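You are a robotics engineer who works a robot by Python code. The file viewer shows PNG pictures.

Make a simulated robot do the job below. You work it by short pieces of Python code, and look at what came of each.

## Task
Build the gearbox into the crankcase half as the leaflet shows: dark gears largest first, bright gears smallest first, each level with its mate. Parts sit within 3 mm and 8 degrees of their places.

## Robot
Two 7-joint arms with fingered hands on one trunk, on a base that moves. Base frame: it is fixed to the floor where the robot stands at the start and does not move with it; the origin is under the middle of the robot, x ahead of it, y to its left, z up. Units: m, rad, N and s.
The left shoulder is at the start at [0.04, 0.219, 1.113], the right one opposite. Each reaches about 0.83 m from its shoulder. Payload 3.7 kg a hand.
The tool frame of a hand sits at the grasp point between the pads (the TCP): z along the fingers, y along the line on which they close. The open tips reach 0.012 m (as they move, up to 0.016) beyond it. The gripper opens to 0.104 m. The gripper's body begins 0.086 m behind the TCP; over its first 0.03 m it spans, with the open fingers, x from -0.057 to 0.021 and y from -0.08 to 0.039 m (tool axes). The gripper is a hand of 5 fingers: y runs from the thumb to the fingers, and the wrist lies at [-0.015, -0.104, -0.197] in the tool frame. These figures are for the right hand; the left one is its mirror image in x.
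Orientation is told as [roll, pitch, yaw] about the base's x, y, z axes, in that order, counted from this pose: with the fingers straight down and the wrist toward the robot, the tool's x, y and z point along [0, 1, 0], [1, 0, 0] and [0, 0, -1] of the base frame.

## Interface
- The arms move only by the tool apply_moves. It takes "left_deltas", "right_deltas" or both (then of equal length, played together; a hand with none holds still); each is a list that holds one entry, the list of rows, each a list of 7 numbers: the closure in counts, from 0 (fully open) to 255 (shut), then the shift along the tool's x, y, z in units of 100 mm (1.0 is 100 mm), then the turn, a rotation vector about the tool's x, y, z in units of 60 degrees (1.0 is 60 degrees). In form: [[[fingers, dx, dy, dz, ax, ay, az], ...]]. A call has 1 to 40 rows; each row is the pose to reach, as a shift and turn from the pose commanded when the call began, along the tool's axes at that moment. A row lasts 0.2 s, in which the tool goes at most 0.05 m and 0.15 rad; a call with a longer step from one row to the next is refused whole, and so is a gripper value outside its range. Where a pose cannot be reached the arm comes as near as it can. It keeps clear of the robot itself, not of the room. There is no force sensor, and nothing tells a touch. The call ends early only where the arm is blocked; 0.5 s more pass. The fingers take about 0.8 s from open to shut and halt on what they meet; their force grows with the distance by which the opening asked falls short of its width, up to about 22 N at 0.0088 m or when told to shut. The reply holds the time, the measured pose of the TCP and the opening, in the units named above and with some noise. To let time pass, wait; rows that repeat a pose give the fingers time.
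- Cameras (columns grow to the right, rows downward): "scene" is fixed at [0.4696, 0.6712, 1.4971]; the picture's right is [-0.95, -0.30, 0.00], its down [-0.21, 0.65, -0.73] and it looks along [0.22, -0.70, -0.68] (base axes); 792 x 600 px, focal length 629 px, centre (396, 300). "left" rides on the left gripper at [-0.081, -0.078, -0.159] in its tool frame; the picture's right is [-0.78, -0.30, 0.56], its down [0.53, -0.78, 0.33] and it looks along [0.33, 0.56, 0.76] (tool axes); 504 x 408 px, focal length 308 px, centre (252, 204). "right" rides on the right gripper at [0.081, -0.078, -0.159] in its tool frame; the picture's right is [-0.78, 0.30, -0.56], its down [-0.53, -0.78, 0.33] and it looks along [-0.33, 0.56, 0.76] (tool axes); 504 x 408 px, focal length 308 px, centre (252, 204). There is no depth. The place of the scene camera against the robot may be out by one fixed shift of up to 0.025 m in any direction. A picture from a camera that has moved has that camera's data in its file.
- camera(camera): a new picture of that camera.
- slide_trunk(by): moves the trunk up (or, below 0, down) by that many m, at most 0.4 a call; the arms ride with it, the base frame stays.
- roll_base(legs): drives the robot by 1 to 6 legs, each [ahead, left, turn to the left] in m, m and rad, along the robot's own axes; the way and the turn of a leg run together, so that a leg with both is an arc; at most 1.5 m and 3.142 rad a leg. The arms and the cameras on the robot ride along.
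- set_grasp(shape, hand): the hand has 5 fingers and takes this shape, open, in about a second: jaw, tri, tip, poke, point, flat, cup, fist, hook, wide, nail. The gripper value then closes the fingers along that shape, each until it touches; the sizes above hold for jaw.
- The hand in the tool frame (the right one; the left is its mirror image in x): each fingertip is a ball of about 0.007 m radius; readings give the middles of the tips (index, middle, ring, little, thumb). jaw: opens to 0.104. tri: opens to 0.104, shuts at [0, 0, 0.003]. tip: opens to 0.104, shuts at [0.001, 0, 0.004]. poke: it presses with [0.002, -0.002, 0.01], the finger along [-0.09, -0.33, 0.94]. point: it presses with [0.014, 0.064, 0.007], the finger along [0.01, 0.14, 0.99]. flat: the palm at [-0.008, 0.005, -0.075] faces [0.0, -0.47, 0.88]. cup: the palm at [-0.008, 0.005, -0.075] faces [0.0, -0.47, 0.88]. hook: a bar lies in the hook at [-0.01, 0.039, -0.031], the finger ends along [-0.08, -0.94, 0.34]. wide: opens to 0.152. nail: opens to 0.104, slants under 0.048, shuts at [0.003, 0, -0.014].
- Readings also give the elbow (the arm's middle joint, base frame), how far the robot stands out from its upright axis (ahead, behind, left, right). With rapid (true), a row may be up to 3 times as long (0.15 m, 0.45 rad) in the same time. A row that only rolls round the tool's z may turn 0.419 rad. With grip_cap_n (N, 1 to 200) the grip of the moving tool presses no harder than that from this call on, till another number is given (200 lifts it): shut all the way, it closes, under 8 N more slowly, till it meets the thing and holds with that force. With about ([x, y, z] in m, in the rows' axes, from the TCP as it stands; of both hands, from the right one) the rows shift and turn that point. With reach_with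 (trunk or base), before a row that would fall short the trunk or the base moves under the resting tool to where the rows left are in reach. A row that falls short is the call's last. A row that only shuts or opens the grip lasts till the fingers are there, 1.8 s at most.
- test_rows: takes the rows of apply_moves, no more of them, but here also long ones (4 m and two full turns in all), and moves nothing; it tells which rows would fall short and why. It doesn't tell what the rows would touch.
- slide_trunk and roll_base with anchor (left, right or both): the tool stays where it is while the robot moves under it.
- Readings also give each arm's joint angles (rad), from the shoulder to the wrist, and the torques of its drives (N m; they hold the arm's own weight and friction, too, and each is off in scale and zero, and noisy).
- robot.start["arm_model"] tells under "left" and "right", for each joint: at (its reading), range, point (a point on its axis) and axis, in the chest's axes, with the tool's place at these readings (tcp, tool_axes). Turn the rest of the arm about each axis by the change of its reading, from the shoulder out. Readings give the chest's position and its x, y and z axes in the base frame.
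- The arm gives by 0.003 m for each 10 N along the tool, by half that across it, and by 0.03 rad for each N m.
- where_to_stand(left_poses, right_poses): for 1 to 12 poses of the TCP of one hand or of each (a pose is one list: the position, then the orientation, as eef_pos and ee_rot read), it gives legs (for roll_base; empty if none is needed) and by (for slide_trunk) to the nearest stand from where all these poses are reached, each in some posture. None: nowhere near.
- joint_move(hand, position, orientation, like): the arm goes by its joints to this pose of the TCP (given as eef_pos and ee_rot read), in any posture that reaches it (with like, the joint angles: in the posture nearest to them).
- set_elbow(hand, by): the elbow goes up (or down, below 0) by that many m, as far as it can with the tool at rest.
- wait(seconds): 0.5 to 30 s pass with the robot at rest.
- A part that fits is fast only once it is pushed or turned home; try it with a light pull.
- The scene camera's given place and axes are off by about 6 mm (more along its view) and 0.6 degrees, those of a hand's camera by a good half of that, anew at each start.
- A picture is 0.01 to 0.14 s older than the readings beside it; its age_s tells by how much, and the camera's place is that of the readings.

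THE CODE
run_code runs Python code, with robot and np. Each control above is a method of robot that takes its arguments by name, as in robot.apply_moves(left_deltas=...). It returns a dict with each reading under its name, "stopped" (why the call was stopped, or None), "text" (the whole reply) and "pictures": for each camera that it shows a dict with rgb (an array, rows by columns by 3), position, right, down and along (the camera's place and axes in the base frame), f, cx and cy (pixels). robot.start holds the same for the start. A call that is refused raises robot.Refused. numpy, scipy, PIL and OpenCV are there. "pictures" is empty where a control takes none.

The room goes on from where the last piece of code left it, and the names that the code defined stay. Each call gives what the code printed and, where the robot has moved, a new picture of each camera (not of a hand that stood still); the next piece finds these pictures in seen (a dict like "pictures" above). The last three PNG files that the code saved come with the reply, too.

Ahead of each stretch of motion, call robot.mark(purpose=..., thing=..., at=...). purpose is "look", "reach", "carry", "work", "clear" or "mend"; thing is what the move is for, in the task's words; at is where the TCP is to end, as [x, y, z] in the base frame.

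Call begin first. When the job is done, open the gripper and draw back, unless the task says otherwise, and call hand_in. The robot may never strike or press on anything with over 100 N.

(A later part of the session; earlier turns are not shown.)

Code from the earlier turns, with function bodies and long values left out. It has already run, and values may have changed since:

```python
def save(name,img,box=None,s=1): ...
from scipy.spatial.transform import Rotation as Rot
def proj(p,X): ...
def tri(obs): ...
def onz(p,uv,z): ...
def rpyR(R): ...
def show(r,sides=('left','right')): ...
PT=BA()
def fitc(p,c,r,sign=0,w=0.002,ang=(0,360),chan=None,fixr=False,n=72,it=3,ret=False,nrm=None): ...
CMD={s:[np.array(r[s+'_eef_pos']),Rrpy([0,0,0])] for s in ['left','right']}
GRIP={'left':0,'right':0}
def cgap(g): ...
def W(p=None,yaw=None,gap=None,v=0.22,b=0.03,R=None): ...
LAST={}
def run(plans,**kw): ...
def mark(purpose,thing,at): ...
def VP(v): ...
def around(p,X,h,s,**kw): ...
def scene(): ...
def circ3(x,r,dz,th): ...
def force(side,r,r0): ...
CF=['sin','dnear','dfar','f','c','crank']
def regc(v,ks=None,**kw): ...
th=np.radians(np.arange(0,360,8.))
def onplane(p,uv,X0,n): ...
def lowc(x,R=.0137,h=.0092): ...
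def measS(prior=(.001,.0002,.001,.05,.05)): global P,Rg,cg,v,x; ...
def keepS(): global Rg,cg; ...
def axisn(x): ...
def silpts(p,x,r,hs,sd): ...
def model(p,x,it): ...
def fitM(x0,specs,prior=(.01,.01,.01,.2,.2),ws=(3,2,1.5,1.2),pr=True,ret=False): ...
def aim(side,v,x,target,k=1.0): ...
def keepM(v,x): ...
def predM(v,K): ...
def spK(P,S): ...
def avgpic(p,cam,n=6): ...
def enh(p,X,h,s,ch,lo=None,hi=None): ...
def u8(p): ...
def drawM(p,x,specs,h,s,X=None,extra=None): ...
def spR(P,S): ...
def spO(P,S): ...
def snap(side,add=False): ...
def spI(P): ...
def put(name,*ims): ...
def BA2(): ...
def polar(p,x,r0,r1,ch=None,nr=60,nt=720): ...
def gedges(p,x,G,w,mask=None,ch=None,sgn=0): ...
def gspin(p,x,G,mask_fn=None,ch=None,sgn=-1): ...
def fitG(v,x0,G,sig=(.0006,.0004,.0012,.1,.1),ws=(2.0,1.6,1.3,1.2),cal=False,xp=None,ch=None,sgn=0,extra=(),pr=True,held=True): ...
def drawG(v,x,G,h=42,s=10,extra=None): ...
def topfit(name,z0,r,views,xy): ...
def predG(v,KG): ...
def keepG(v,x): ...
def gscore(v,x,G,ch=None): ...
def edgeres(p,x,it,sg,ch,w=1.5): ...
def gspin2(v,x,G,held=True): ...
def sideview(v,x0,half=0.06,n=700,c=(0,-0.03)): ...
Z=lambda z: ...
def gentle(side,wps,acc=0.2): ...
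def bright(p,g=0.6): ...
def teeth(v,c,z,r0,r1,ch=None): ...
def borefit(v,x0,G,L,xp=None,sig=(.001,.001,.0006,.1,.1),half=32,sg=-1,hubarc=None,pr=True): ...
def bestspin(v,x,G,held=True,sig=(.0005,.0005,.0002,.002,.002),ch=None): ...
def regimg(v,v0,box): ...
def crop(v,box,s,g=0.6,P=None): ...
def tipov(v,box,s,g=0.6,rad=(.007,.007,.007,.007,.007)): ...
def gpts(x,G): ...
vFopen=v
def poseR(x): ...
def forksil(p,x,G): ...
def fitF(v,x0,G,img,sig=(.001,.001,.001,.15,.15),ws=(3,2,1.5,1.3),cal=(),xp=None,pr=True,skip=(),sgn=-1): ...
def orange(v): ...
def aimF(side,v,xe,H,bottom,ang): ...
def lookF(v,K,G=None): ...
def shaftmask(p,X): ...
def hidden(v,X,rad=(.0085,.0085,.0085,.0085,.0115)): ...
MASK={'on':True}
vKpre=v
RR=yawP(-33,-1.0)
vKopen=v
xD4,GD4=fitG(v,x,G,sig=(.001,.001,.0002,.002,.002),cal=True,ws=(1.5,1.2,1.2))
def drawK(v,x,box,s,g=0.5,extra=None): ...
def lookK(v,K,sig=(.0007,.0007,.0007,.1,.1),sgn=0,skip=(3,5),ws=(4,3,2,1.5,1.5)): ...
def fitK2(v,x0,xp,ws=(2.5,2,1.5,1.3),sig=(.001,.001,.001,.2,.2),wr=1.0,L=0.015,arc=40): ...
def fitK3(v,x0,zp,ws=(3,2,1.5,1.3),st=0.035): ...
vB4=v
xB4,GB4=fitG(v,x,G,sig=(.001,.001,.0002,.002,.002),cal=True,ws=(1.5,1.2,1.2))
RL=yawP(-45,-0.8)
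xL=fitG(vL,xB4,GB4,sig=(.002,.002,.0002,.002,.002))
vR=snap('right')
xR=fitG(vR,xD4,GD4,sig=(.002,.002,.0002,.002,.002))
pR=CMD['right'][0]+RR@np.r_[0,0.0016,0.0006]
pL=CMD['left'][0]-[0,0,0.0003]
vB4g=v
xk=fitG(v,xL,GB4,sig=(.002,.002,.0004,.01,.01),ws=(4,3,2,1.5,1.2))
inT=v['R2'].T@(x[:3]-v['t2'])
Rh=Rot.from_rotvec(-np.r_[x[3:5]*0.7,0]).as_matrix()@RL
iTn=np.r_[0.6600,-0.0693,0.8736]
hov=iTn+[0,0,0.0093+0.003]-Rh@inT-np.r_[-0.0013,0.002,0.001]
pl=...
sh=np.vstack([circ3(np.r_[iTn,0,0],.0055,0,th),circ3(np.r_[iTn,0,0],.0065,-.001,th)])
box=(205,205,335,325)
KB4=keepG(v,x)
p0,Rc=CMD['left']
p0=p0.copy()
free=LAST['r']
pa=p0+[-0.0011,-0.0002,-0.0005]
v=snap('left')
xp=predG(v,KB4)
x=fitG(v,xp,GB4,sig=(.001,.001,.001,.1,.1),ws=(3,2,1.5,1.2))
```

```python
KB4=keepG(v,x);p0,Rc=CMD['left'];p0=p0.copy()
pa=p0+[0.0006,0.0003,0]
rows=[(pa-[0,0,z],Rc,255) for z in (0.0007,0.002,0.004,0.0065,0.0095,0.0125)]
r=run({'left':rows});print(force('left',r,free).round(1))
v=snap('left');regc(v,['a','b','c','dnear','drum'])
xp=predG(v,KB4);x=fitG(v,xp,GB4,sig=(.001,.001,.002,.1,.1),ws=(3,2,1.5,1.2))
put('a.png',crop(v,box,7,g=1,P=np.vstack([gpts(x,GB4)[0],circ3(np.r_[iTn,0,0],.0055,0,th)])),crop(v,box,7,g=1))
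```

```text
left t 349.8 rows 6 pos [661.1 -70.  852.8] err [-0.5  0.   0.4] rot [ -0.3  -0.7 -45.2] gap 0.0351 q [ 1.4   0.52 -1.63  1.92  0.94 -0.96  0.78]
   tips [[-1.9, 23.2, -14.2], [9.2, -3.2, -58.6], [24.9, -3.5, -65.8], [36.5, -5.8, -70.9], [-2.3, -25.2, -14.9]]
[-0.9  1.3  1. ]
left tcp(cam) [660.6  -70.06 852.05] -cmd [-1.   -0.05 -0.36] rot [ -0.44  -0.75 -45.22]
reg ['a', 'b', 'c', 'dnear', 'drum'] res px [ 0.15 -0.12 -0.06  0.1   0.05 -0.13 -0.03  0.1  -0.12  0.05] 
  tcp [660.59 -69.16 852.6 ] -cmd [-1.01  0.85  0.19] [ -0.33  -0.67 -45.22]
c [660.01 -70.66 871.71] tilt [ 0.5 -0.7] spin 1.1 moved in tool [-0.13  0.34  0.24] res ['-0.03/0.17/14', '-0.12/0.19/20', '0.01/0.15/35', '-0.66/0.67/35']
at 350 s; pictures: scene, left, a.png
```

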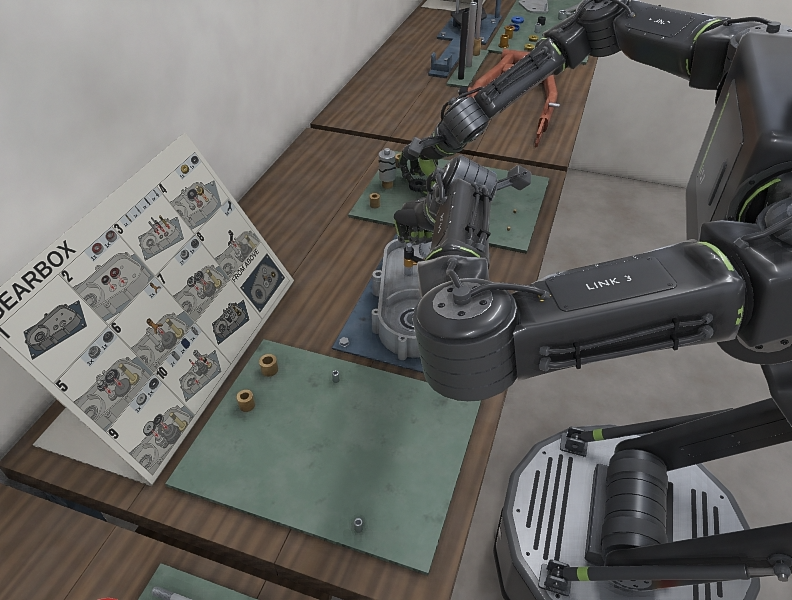

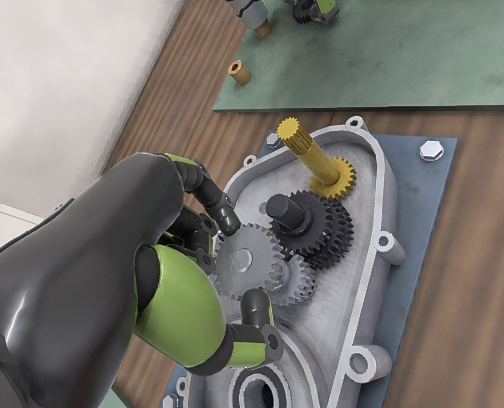

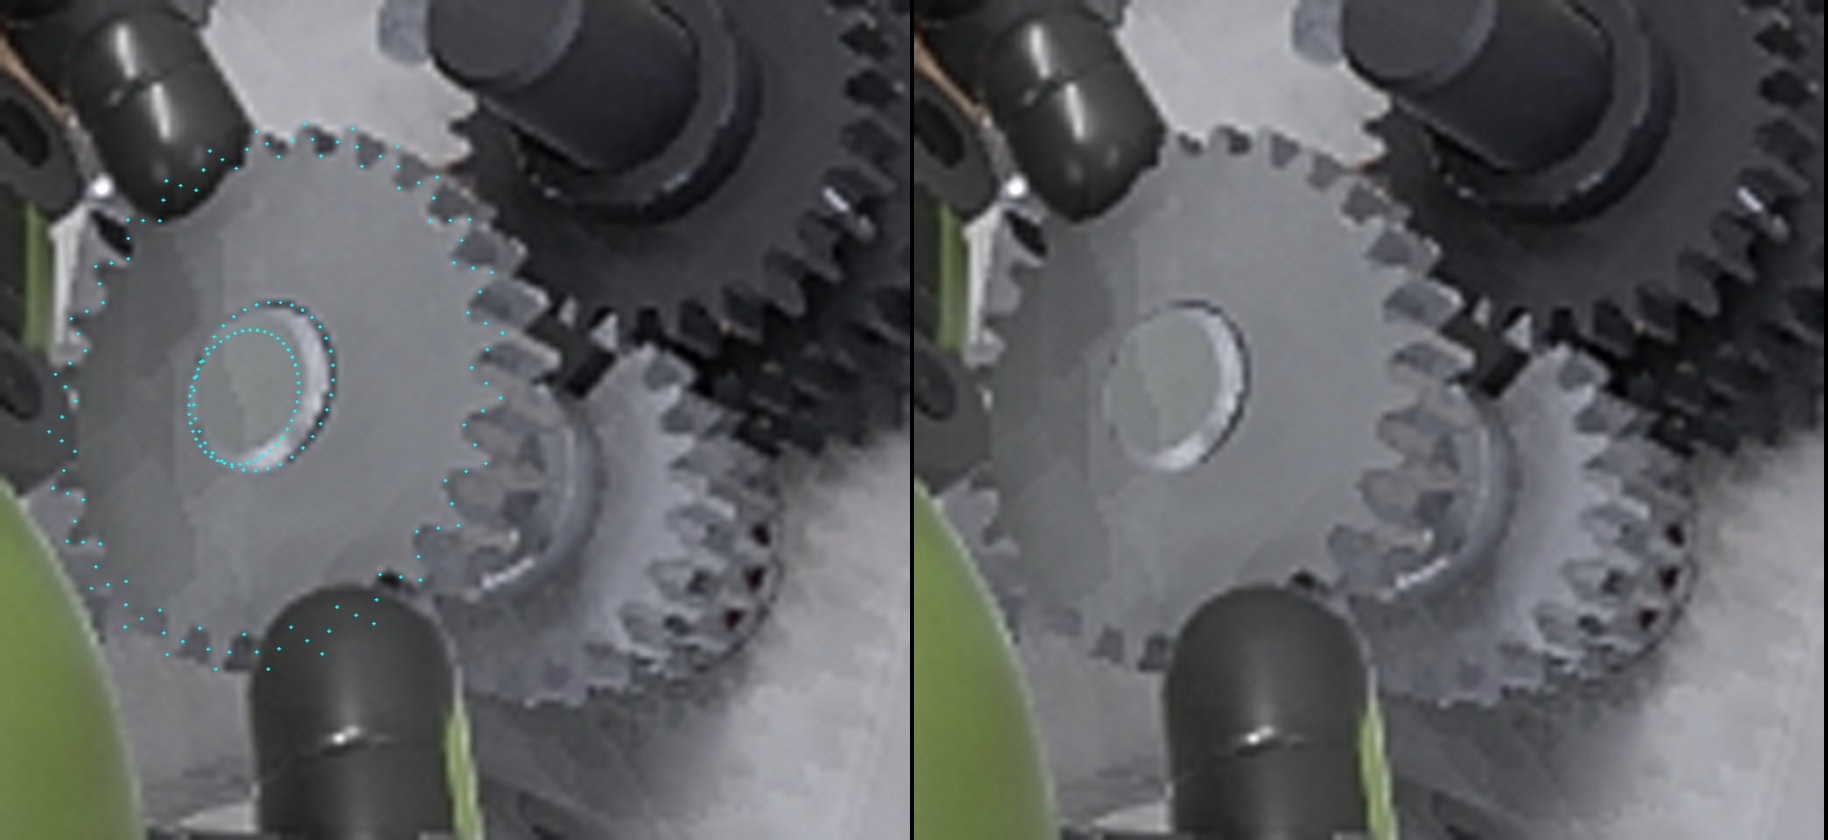

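```python
v=snap('right');v['p']=avgpic(v['p'],'right',4);regimg(v,vR,[(45,80,125,165)]);vD4g=v
xk=fitG(v,xR,GD4,sig=(.002,.002,.0004,.01,.01),ws=(4,3,2,1.5,1.2));xD4g=xk;KD4=keepG(v,xk)
print('D4 in tool',v['R2'].T@(xk[:3]-v['t2'])*1000)
p0,Rc=CMD['left'];p0=p0.copy()+[0,0.0008,0];q0=CMD['right'][0].copy()
mark('clear','largest bright gear',p0+[0,0,0.04])
g=cgap(0.045)
r=run({'left':[(CMD['left'][0].copy(),Rc,g)]})
r=run({'left':[(p0+[0,0,z],Rc,g) for z in (0.003,0.012,0.025,0.036,0.04)],'right':[(q0+[0,0,z],RR,255) for z in (0.002,0.006,0.013,0.021,0.028)]})
MASK['on']=True
v=snap('left');v['p']=avgpic(v['p'],'left',3);regc(v,['a','b','c','dnear','drum']);vB4done=v
x=bestspin(v,np.r_[0.6603,-0.0693,0.8448,0,0,0],GB4);xx=fitG(v,x,GB4,sig=(.001,.001,.004,.02,.02));a=drawG(v,xx,GB4,h=50,s=8)
MASK['on']=False
v=snap('right');v['p']=avgpic(v['p'],'right',4);v['t2'],v['R2']=v['t'],v['R']
xp=predG(v,KD4);print((xp[:3]*1000).round(2),np.degrees(xp[3:]).round(1))
x=fitG(v,xp,GD4,sig=(.001,.001,.002,.1,.1),ws=(3,2,1.5,1.2))
boxR=(210,195,320,325)
put('a.png',a);put('b.png',crop(vD4g,boxR,7,P=gpts(xk,GD4)[0]),crop(v,boxR,7,P=gpts(xp,GD4)[0]))
```

```text
right tcp(cam) [ 771.54 -378.7   759.97] -cmd [-0.17 -0.31  0.54] rot [  0.09  -1.06 -32.78]
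flow [-5.51  2.69] 29 tcp [ 769.34 -377.09  762.74] [ -0.28  -0.13 -33.85]
c [ 770.04 -378.8   780.77] tilt [-0.3  0.4] spin 0.7 moved in tool [-2.33 -0.53 -0.38] res ['-0.69/0.69/12', '-0.31/0.31/13', '0.09/0.29/25', '0.06/0.13/36']
D4 in tool [ -1.11737313   1.58119756 -18.01877571]
left t 351.1 rows 1 pos [660.7 -69.9 852.9] err [-0.9  0.1  0.5] rot [ -0.3  -0.7 -45.2] gap 0.044 q [ 1.4   0.52 -1.63  1.92  0.94 -0.97  0.78]
   tips [[-2.3, 29.6, -14.1], [9.9, -3.8, -48.1], [24.6, -5.6, -58.6], [36.7, -7.2, -63.4], [-0.4, -30.1, -14.7]]
left t 352.6 rows 5 pos [661.5 -68.5 892.1] err [-0.1  0.7 -0.3] rot [ -0.3  -0.7 -45.2] gap 0.044 q [ 1.47  0.54 -1.58  1.94  1.04 -1.02  0.75]
   tips [[-2.3, 29.6, -14.1], [9.0, -4.4, -46.8], [25.5, -7.1, -56.1], [35.9, -8.6, -62.1], [-0.4, -30.1, -14.7]]
right t 352.6 rows 5 pos [ 769.8 -377.3  787. ] err [-1.9  1.1 -0.4] rot [  0.1  -1.  -32.8] gap 0.03 q [ 1.48  0.87 -1.92  1.62  0.76 -1.12  1.67]
   tips [[3.7, 22.8, -14.1], [-7.5, -3.0, -56.7], [-25.3, -4.1, -63.8], [-37.7, -5.9, -69.3], [0.7, -23.8, -13.5]]
left tcp(cam) [661.22 -68.84 891.39] -cmd [-0.38  0.37 -1.01] rot [ -0.47  -0.74 -45.19]
reg ['a', 'b', 'c', 'dnear', 'drum'] res px [-0.13  0.05  0.1   0.07  0.15 -0.01 -0.05 -0.   -0.13 -0.07] 
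  tcp [660.84 -67.93 892.39] -cmd [-0.76  1.27 -0.02] [ -0.33  -0.73 -45.2 ]
[np.float32(14.1), np.float32(14.0), np.float32(18.7), np.float32(24.3), np.float32(24.3), np.float32(24.3), np.float32(24.4), np.float32(18.8)]
c [660.45 -69.38 845.32] tilt [-0.1  0.1] spin 7.3 moved in tool [-0.16 -0.12 -0.45] res ['0.02/0.12/22', '-0.06/0.13/23', '0.06/0.12/44']
right tcp(cam) [ 770.79 -377.55  787.92] -cmd [-0.91  0.84  0.49] rot [  0.04  -0.96 -32.9 ]
[ 771.24 -379.18  805.97] [-0.5 -0.5  1.7]
c [ 770.91 -378.31  806.12] tilt [1.  0.6] spin 2.0 moved in tool [ 0.56 -0.75 -0.16] res ['-0.19/0.25/11', '0.04/0.29/13', '0.17/0.45/27', '0.29/0.51/34']
at 353 s; pictures: scene, right, left, a.png, b.png
```

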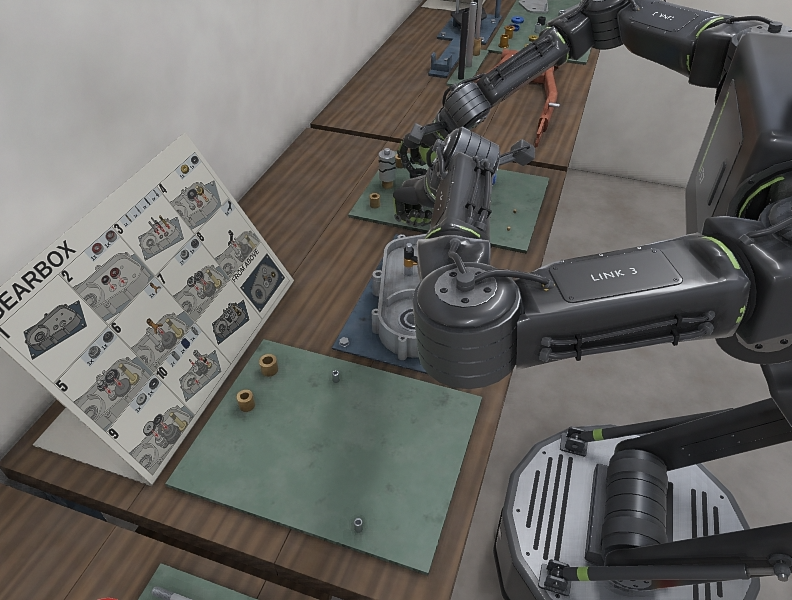

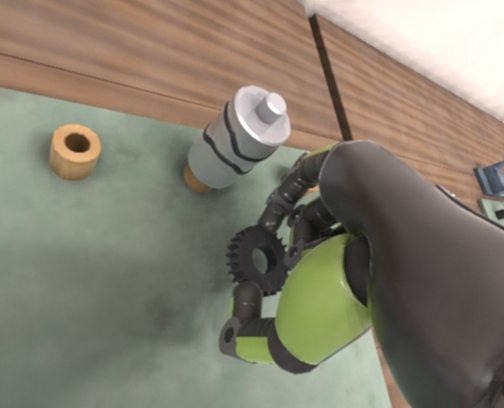

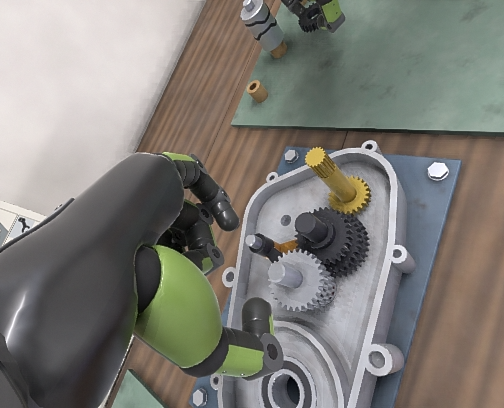

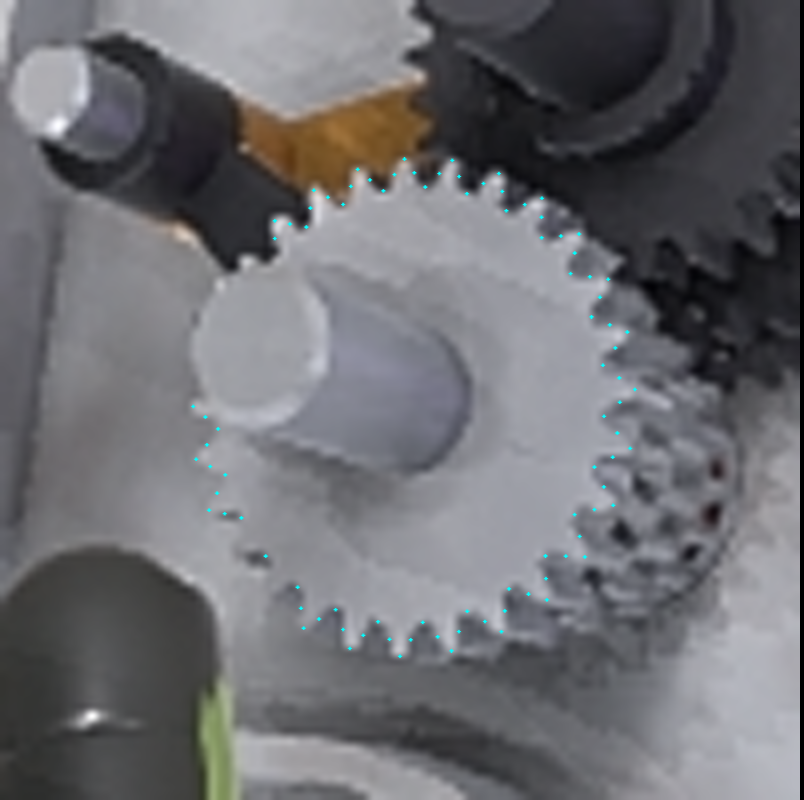

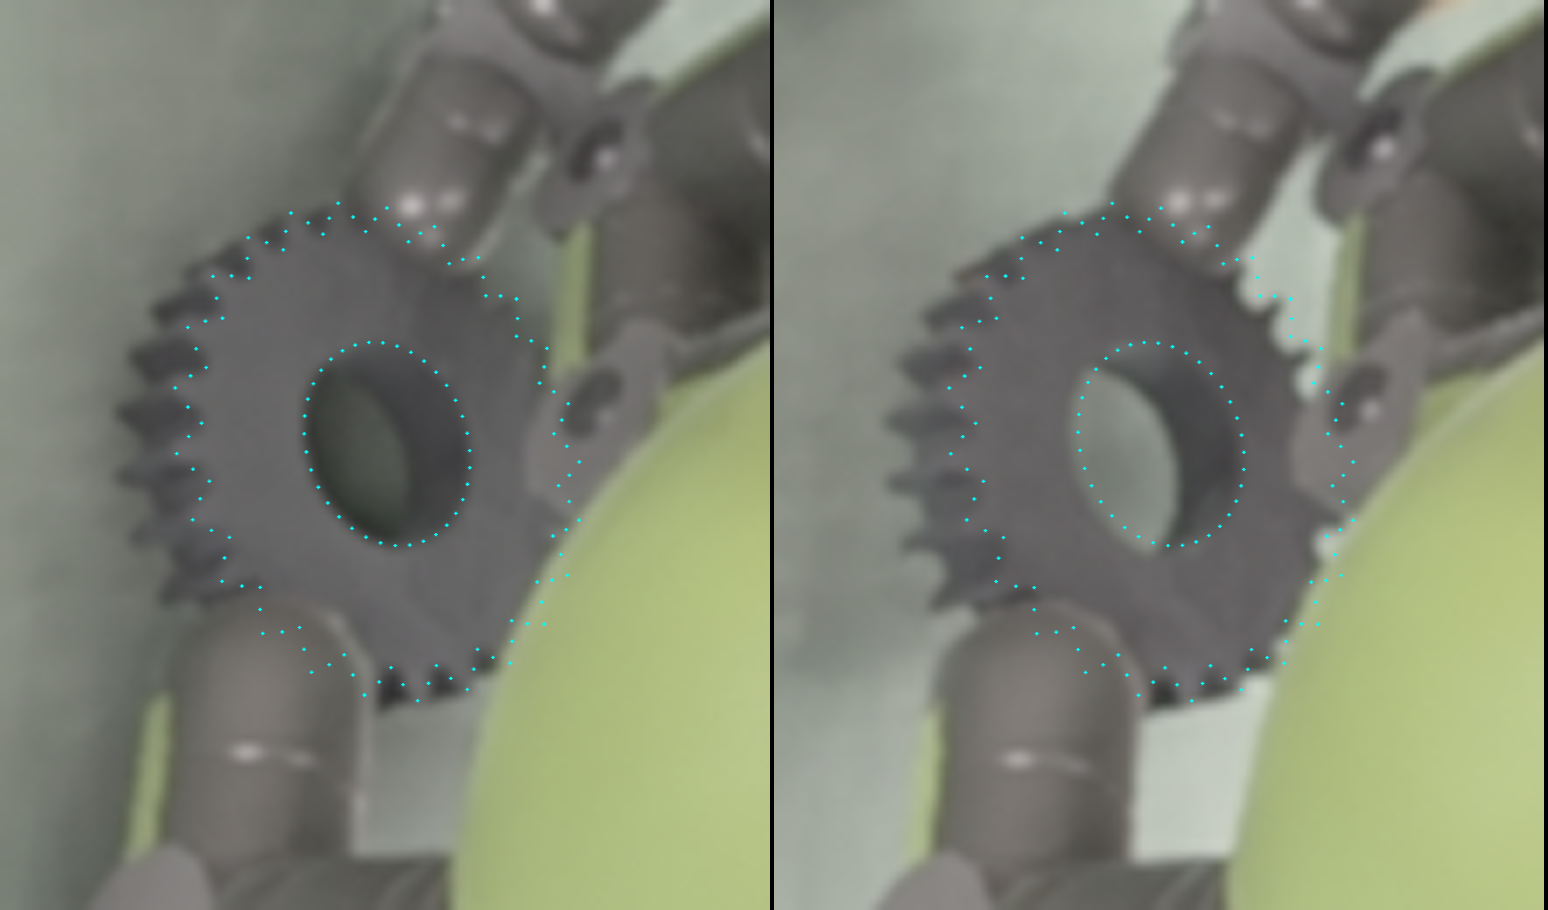

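```python
import inspect
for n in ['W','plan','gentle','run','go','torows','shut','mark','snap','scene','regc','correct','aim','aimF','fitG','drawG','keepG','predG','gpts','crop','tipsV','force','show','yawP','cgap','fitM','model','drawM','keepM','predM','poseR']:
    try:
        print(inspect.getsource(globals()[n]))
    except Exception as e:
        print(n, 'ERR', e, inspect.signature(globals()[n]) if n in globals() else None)
```

```text
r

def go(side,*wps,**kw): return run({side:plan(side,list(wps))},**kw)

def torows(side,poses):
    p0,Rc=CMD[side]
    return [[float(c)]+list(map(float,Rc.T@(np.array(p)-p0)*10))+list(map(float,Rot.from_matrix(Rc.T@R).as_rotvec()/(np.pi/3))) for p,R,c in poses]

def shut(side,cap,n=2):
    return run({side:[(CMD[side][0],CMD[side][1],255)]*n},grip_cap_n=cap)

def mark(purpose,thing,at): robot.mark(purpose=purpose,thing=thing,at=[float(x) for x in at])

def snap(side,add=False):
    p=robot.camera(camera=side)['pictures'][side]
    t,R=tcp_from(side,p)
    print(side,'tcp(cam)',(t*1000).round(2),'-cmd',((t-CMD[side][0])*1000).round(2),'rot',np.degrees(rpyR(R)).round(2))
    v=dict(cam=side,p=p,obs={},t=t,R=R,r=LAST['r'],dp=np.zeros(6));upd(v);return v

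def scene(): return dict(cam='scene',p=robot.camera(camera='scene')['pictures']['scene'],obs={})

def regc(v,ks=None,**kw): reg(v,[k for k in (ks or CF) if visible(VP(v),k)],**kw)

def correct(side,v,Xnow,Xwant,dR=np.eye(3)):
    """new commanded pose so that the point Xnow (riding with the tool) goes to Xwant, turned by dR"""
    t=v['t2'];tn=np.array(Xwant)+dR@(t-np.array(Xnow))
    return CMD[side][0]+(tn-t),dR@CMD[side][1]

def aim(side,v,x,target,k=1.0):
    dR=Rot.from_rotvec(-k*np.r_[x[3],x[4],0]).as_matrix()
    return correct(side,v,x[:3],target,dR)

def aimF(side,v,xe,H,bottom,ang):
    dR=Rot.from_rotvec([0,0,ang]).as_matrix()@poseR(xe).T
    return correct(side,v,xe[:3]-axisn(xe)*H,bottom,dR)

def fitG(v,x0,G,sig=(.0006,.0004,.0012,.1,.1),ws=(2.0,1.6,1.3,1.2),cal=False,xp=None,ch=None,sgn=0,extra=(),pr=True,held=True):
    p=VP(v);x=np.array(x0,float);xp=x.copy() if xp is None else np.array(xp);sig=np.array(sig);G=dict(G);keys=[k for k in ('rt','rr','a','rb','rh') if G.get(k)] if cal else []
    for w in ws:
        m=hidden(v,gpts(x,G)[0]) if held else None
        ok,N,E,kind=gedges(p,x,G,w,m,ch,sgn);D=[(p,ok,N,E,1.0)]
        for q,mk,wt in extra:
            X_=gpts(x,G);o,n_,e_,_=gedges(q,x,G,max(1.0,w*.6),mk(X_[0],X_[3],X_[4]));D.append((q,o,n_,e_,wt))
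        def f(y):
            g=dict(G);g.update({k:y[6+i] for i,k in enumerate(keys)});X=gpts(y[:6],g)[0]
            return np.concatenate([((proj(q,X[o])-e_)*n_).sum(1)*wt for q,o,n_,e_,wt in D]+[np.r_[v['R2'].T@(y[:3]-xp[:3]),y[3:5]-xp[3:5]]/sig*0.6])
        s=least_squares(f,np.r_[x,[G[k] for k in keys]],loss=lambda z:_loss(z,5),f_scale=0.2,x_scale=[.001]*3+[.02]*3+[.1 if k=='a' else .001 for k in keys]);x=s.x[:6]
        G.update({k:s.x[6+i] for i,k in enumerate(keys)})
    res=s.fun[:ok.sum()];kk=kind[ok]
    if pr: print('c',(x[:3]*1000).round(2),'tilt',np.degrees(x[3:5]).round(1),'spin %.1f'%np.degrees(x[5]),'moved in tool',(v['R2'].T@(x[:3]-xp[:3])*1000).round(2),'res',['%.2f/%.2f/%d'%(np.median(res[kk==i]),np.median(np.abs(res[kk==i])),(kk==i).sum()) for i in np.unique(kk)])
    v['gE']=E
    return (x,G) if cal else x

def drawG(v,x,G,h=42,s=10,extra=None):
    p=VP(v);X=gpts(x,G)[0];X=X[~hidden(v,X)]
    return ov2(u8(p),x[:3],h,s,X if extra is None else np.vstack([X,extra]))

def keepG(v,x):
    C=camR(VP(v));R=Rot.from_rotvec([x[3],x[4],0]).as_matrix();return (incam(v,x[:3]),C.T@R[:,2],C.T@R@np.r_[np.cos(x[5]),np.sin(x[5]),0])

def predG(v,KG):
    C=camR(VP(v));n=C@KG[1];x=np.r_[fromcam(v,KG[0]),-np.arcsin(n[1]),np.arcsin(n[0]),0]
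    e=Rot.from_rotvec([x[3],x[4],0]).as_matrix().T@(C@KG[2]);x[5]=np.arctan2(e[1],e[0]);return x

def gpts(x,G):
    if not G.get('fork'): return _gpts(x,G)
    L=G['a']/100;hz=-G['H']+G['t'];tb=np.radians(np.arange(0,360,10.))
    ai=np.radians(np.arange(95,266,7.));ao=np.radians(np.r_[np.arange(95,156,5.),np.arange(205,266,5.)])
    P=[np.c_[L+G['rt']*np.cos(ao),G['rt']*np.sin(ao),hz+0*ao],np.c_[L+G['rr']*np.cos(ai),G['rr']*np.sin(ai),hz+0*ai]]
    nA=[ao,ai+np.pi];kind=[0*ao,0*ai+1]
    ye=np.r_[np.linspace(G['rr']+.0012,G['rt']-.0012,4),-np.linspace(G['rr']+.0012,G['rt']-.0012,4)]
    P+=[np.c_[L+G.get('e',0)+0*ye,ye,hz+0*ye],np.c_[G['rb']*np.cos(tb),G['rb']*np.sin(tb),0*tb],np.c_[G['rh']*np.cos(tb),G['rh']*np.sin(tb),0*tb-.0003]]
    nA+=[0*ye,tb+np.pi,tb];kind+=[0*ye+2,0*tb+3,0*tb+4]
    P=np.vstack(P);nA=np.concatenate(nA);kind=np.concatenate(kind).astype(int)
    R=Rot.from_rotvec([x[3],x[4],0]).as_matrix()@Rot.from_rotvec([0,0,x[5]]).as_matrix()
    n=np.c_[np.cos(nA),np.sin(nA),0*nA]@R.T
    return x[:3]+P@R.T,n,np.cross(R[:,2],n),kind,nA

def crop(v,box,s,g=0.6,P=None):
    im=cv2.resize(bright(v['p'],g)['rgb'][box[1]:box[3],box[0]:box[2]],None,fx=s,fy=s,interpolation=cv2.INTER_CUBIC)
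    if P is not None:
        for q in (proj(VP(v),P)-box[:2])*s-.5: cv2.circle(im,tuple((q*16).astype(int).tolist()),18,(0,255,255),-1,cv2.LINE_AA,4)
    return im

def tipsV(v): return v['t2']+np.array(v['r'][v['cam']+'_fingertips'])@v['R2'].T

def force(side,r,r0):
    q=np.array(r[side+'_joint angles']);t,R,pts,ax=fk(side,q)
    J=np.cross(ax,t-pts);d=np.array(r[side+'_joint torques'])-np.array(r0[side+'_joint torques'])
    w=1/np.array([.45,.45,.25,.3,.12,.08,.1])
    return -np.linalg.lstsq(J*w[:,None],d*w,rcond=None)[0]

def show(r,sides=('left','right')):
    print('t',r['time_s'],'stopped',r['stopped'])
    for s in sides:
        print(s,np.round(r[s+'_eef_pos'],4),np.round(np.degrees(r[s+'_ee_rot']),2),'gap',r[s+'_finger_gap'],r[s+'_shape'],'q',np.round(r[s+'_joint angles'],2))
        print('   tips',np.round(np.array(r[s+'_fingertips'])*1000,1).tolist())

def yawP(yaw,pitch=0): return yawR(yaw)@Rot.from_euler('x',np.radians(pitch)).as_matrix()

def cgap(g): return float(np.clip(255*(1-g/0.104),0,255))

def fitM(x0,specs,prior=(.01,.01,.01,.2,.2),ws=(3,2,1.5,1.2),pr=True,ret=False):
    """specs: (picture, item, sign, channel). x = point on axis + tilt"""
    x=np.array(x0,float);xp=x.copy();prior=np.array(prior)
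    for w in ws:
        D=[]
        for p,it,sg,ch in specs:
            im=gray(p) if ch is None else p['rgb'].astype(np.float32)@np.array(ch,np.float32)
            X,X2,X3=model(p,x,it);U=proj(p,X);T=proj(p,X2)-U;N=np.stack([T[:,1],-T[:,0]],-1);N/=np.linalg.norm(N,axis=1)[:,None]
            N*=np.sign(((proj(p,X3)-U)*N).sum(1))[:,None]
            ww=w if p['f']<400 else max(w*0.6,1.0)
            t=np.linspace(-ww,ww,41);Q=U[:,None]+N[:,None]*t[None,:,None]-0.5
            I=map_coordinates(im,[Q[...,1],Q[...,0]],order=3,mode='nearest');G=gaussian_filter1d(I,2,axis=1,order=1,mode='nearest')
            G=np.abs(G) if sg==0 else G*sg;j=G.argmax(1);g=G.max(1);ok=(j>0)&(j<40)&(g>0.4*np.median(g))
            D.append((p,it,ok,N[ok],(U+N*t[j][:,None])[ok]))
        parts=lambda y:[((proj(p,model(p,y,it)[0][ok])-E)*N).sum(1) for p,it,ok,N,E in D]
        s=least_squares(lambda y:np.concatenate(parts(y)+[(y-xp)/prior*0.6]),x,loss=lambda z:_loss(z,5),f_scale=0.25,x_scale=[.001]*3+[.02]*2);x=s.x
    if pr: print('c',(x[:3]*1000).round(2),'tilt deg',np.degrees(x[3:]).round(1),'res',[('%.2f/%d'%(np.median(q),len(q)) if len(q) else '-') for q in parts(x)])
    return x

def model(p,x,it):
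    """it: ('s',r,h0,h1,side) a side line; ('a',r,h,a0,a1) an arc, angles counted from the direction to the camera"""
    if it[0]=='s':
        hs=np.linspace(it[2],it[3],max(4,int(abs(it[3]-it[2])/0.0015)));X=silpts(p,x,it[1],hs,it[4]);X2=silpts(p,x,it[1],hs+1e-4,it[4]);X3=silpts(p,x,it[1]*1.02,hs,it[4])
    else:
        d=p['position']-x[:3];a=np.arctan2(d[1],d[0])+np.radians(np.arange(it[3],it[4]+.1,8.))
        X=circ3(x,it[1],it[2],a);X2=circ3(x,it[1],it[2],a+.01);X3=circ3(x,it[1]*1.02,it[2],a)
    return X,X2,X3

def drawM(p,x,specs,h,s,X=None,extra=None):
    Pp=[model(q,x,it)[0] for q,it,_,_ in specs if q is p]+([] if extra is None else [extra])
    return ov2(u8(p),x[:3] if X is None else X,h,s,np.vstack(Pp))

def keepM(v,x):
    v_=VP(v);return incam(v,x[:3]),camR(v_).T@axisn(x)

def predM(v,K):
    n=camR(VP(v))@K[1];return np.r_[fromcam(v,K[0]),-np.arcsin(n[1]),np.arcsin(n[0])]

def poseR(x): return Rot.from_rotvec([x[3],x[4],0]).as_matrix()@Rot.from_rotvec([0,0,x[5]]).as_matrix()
at 353 s; pictures: none, as the robot has not moved
```

```python
print(CMD, GRIP)
print('x',x, 'GD4',GD4)
print({k:(np.round(np.array(val[0])*1000,1) if isinstance(val,(tuple,list)) else val) for k,val in CF.items()})
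print(MASK)
show(LAST['r'])
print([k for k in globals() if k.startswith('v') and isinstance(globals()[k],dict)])
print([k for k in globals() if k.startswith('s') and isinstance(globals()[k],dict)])
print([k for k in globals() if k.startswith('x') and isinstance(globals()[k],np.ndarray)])
```

```text
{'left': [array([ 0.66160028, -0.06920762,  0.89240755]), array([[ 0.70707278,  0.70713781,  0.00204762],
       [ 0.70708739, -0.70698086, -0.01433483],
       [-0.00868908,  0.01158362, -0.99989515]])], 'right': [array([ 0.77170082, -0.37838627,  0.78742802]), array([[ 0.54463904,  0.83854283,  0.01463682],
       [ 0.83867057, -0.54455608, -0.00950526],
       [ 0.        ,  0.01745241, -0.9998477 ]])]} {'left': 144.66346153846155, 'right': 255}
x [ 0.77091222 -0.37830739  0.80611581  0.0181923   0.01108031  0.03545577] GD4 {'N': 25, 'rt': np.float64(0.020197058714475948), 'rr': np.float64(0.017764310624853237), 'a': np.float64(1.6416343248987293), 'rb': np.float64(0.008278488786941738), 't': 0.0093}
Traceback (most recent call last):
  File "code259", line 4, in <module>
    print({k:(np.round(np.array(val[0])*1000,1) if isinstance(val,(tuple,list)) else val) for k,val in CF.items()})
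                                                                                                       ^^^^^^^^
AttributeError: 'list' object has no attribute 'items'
at 353 s; pictures: none, as the robot has not moved
```

```python
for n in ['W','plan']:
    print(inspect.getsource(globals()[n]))
print(CF, {k:(np.array(PT[k])*1000).round(1).tolist() for k in PT})
print(MASK)
show(LAST['r'])
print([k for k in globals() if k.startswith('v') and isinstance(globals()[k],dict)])
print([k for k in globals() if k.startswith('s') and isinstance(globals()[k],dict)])
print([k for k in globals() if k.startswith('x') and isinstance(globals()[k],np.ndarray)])
v=snap('right');v['p']=avgpic(v['p'],'right')
sc=scene();sc['p']=avgpic(sc['p'],'scene',3)
save('a.png',u8(bright(v['p'],0.7))['rgb'],None,2)
save('b.png',u8(sc['p'])['rgb'],None,1.5)
```

```text
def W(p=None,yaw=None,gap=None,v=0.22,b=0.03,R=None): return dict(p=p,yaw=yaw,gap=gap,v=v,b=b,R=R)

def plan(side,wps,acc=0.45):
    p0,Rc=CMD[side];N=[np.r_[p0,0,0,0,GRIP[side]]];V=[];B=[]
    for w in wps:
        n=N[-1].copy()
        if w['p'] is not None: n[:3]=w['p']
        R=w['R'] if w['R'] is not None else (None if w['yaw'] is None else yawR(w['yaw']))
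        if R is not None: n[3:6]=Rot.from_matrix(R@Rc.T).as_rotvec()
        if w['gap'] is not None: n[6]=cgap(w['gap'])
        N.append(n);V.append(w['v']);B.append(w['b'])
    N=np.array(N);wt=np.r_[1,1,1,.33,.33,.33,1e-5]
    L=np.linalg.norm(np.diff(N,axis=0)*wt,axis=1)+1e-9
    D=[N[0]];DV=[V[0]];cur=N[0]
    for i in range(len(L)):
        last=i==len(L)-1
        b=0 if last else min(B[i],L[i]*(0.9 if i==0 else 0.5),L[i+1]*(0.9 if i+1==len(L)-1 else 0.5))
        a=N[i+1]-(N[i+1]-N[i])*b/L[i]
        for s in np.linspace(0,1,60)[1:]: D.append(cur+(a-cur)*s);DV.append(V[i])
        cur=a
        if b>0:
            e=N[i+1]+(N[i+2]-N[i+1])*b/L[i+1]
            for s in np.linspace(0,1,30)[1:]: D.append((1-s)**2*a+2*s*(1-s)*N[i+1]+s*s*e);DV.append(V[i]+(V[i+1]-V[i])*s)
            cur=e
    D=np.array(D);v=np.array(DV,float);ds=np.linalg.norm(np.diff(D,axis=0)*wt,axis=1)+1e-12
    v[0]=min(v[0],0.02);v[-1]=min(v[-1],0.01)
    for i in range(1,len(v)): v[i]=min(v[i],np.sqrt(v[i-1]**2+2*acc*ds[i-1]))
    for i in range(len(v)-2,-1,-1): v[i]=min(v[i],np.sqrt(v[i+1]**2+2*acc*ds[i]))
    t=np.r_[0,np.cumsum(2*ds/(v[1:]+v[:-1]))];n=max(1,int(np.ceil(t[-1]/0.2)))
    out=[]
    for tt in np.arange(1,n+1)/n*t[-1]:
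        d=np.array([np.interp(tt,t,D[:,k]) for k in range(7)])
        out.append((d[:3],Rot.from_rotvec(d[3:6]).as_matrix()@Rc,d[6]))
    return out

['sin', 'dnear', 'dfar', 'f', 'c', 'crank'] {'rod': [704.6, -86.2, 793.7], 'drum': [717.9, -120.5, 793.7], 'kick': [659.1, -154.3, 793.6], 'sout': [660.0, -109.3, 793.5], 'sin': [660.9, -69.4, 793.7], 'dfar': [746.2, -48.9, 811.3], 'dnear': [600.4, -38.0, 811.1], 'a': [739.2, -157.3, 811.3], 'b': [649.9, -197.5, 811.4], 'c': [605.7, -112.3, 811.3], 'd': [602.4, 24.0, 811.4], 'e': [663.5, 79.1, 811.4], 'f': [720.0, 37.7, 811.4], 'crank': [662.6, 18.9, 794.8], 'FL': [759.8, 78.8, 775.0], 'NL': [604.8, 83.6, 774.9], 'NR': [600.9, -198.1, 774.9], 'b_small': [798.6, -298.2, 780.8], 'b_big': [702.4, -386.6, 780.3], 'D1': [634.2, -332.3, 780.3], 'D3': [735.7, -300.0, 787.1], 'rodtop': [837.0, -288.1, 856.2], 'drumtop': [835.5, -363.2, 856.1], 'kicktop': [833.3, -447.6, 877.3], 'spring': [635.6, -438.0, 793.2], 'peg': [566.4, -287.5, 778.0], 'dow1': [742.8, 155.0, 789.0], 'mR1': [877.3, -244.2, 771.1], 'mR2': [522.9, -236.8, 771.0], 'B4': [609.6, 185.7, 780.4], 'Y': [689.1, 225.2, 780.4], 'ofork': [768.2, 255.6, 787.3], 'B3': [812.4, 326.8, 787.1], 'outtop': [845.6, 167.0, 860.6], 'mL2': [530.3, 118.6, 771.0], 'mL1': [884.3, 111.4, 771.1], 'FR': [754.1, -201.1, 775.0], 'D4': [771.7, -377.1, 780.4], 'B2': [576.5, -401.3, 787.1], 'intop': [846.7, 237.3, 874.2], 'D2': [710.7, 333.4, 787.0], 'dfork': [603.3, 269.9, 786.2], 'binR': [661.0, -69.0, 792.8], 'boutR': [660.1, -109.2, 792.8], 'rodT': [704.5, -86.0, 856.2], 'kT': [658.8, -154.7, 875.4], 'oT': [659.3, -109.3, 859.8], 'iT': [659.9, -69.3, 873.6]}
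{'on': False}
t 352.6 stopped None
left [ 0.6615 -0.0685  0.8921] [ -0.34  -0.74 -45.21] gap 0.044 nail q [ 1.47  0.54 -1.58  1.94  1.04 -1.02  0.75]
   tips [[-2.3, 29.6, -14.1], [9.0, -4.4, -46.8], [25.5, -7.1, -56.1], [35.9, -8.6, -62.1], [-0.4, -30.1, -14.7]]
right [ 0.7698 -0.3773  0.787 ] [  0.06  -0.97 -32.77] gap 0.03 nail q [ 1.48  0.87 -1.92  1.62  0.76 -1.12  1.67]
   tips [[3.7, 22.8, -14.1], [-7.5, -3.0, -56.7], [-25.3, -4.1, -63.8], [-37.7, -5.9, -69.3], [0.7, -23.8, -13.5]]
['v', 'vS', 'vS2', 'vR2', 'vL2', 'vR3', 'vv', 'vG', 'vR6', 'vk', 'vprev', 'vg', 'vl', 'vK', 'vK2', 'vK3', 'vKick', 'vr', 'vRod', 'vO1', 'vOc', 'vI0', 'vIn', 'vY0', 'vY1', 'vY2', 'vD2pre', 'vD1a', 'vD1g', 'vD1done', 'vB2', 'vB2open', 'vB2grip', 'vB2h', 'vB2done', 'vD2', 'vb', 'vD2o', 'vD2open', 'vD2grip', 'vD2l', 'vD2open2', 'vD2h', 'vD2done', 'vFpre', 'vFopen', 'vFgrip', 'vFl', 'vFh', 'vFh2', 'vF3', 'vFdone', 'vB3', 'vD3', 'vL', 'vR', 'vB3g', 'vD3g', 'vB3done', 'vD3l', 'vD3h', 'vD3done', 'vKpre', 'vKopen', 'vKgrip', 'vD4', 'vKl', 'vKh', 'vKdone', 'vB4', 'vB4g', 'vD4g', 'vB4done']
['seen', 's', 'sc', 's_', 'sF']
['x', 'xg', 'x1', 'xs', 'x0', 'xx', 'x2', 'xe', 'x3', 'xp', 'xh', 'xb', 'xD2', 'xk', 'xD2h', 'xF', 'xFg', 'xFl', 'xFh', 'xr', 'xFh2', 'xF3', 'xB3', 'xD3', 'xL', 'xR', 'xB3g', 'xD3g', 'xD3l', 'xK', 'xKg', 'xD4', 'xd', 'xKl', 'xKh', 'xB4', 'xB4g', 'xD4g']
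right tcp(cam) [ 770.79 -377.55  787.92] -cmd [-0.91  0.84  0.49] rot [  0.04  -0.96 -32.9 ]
at 353 s; pictures: a.png, b.png
```

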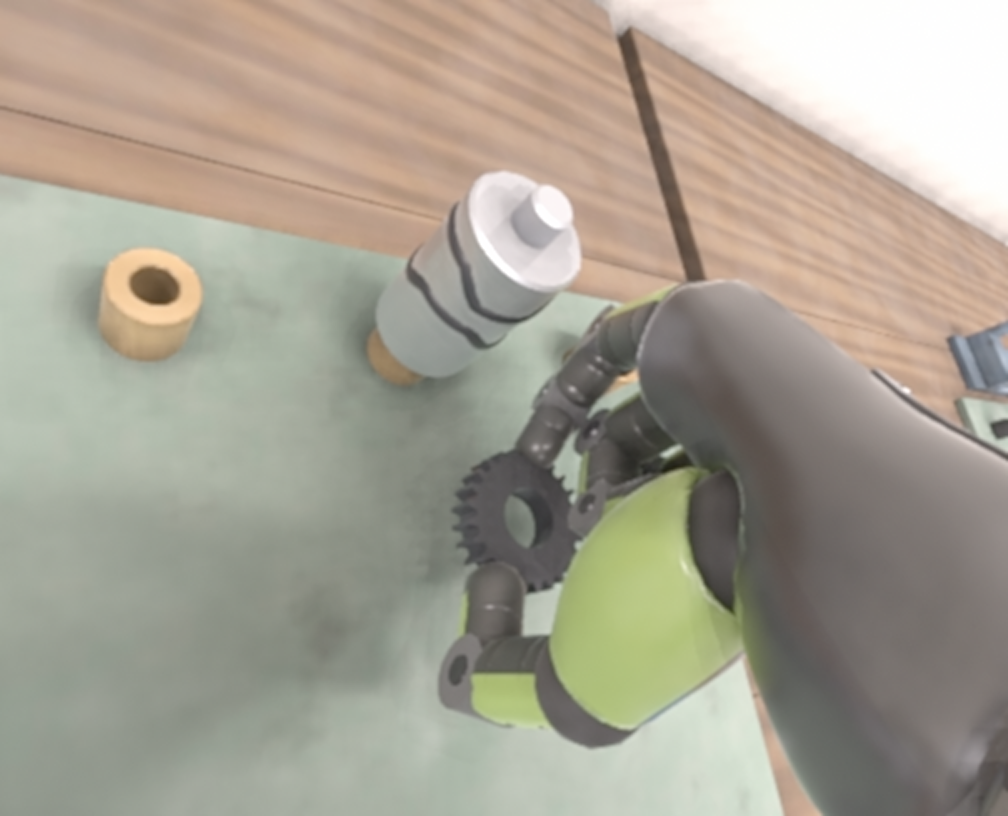

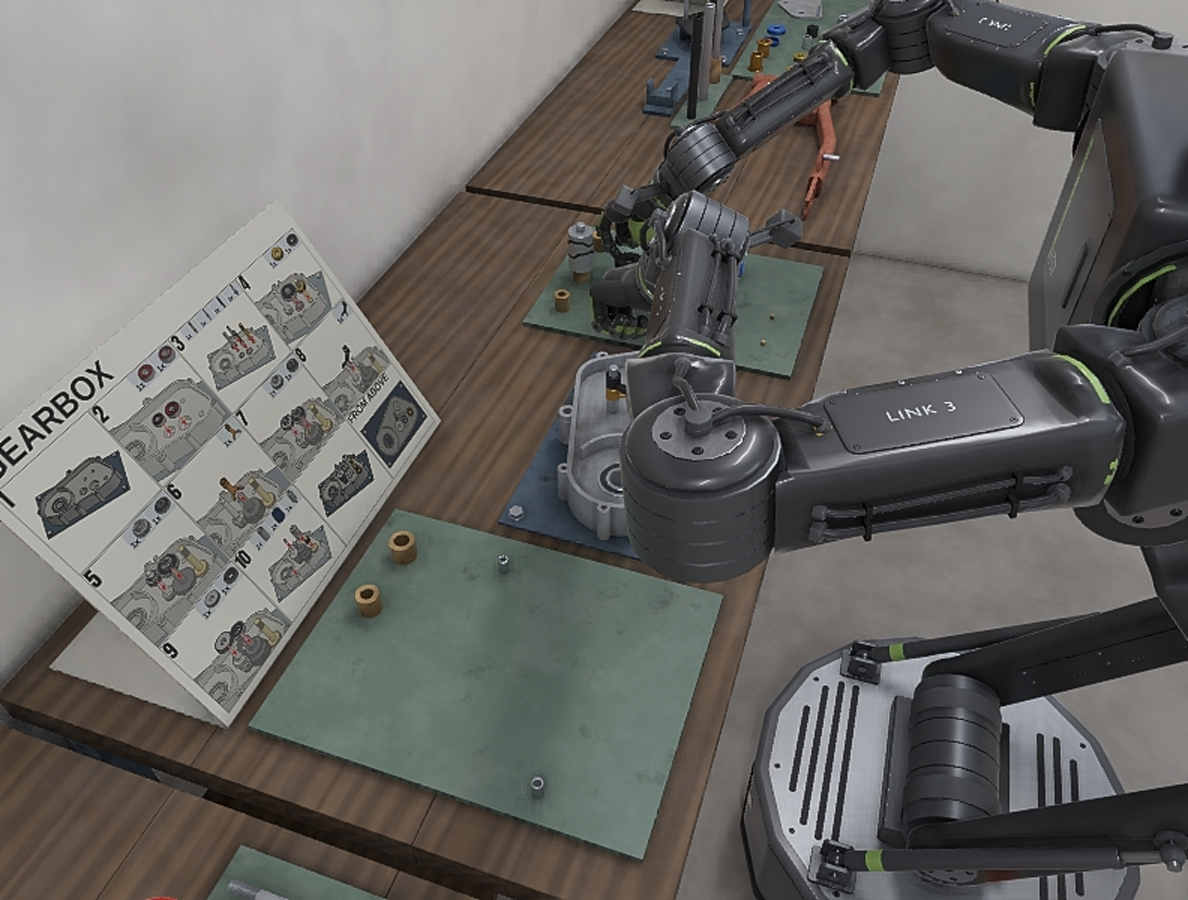

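```python
x0=np.array(x);x0[:3]=v['t2']+v['R2']@np.array([.0006,.0007,-.0188])
xD4l=bestspin(v,x0,GD4,sig=(.001,.001,.0006,.03,.03))
xD4l=fitG(v,xD4l,GD4,sig=(.001,.001,.0006,.05,.05),xp=x0)
print('in tool',(v['R2'].T@(xD4l[:3]-v['t2'])*1000).round(2))
vD4l=v;KD4=keepG(v,xD4l)
put('a.png',drawG(v,xD4l,GD4))
# dowels
for nm in ['vKpre','vKopen','vFpre','vFopen','vB4','vB4g','vL','vB3','vY0','vD2pre']:
    q=globals()[nm];P=VP(q)
    print(nm,q['cam'],(q['t2']*1000).round(1),np.degrees(rpyR(q['R2'])).round(0),'dow1',proj(P,np.array([.7428,.155,.789])).round(0),'dow2',proj(P,np.array([.630,.385,.789])).round(0))
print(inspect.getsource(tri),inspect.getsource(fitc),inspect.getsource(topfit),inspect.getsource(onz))
```

```text
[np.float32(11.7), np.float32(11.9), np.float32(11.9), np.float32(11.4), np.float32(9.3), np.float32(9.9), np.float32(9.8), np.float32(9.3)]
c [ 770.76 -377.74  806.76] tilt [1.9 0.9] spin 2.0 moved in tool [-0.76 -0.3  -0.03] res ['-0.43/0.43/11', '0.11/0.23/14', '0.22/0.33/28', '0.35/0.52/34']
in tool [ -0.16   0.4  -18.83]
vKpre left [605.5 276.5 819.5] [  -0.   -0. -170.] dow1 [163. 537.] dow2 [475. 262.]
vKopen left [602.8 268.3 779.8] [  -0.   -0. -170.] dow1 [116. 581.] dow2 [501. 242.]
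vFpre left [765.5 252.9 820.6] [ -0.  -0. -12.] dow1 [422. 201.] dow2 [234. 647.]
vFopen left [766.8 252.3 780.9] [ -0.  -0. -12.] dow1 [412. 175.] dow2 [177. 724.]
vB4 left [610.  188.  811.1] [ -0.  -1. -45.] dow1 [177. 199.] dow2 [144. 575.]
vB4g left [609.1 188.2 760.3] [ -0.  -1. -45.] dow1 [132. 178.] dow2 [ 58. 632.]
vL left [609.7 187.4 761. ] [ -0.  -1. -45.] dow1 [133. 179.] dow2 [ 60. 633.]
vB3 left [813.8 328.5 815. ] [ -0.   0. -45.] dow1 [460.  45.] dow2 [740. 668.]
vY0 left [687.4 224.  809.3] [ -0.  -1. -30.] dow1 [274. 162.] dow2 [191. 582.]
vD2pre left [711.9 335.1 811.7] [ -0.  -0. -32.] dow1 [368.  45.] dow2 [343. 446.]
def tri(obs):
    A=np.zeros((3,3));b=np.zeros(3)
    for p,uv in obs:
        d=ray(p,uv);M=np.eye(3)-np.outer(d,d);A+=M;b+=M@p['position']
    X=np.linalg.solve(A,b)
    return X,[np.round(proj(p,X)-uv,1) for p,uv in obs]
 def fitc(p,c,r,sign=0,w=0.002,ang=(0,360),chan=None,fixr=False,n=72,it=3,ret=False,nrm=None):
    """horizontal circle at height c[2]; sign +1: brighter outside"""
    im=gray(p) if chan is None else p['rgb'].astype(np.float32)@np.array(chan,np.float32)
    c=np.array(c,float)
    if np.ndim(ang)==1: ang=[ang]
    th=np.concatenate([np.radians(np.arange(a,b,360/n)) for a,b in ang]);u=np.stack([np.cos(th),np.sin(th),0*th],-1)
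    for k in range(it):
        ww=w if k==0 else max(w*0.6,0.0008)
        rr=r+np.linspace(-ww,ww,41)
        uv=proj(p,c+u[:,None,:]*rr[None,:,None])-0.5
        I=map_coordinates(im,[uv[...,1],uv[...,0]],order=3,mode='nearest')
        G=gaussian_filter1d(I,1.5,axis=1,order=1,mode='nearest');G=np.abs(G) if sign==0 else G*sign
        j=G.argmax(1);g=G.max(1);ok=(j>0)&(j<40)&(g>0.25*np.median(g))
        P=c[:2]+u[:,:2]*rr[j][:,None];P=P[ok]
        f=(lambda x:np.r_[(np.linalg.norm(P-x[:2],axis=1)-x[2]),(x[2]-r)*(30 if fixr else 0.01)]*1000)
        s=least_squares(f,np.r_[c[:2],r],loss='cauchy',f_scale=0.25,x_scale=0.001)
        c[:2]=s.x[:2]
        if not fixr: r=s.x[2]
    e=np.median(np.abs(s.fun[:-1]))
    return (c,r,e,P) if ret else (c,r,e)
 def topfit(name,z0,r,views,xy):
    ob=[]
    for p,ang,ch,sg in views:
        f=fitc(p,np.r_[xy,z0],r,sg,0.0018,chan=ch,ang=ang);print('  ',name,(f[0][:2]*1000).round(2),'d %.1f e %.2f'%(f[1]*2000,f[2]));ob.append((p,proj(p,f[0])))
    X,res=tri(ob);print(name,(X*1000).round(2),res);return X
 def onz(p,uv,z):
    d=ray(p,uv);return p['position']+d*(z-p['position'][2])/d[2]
at 353 s; pictures: a.png
```

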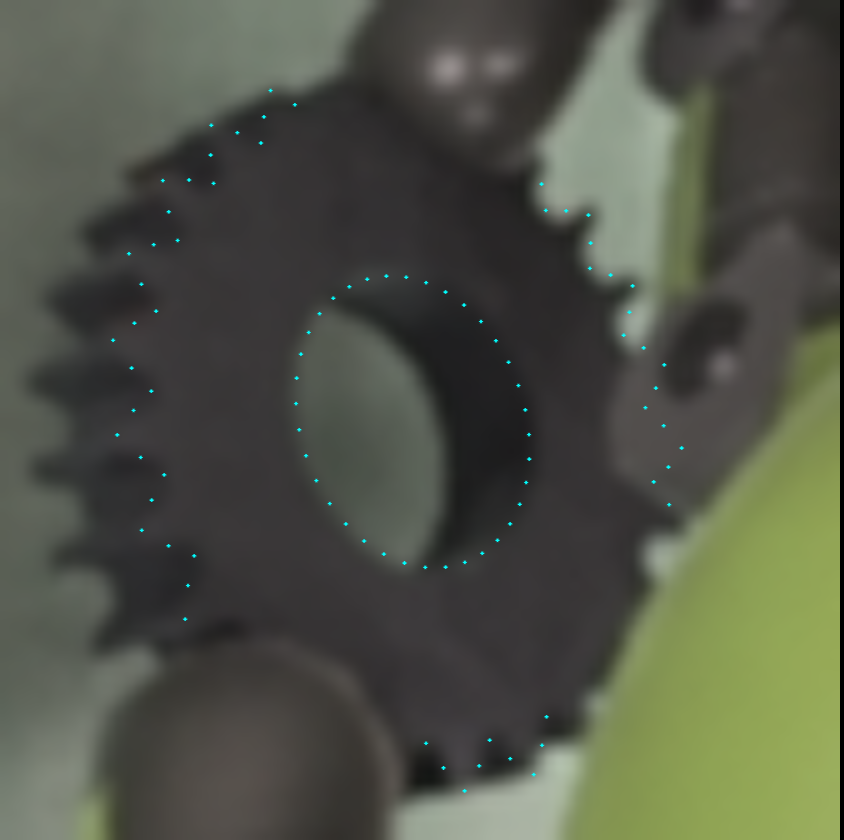

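```python
d1=np.array([.7428,.155,.789]);d2=np.array([.630,.385,.789])
put('a.png',*[around(u8(VP(q)),d1-[0,0,.009],26,8) for q in (vFopen,vB4g,vB4)])
put('b.png',*[around(u8(VP(q)),d2-[0,0,.009],26,8) for q in (vKpre,vKopen)],around(u8(VP(sc)),d2-[0,0,.009],14,14),around(u8(VP(sc)),d1-[0,0,.009],14,14))
```

```text
at 353 s; pictures: a.png, b.png
```

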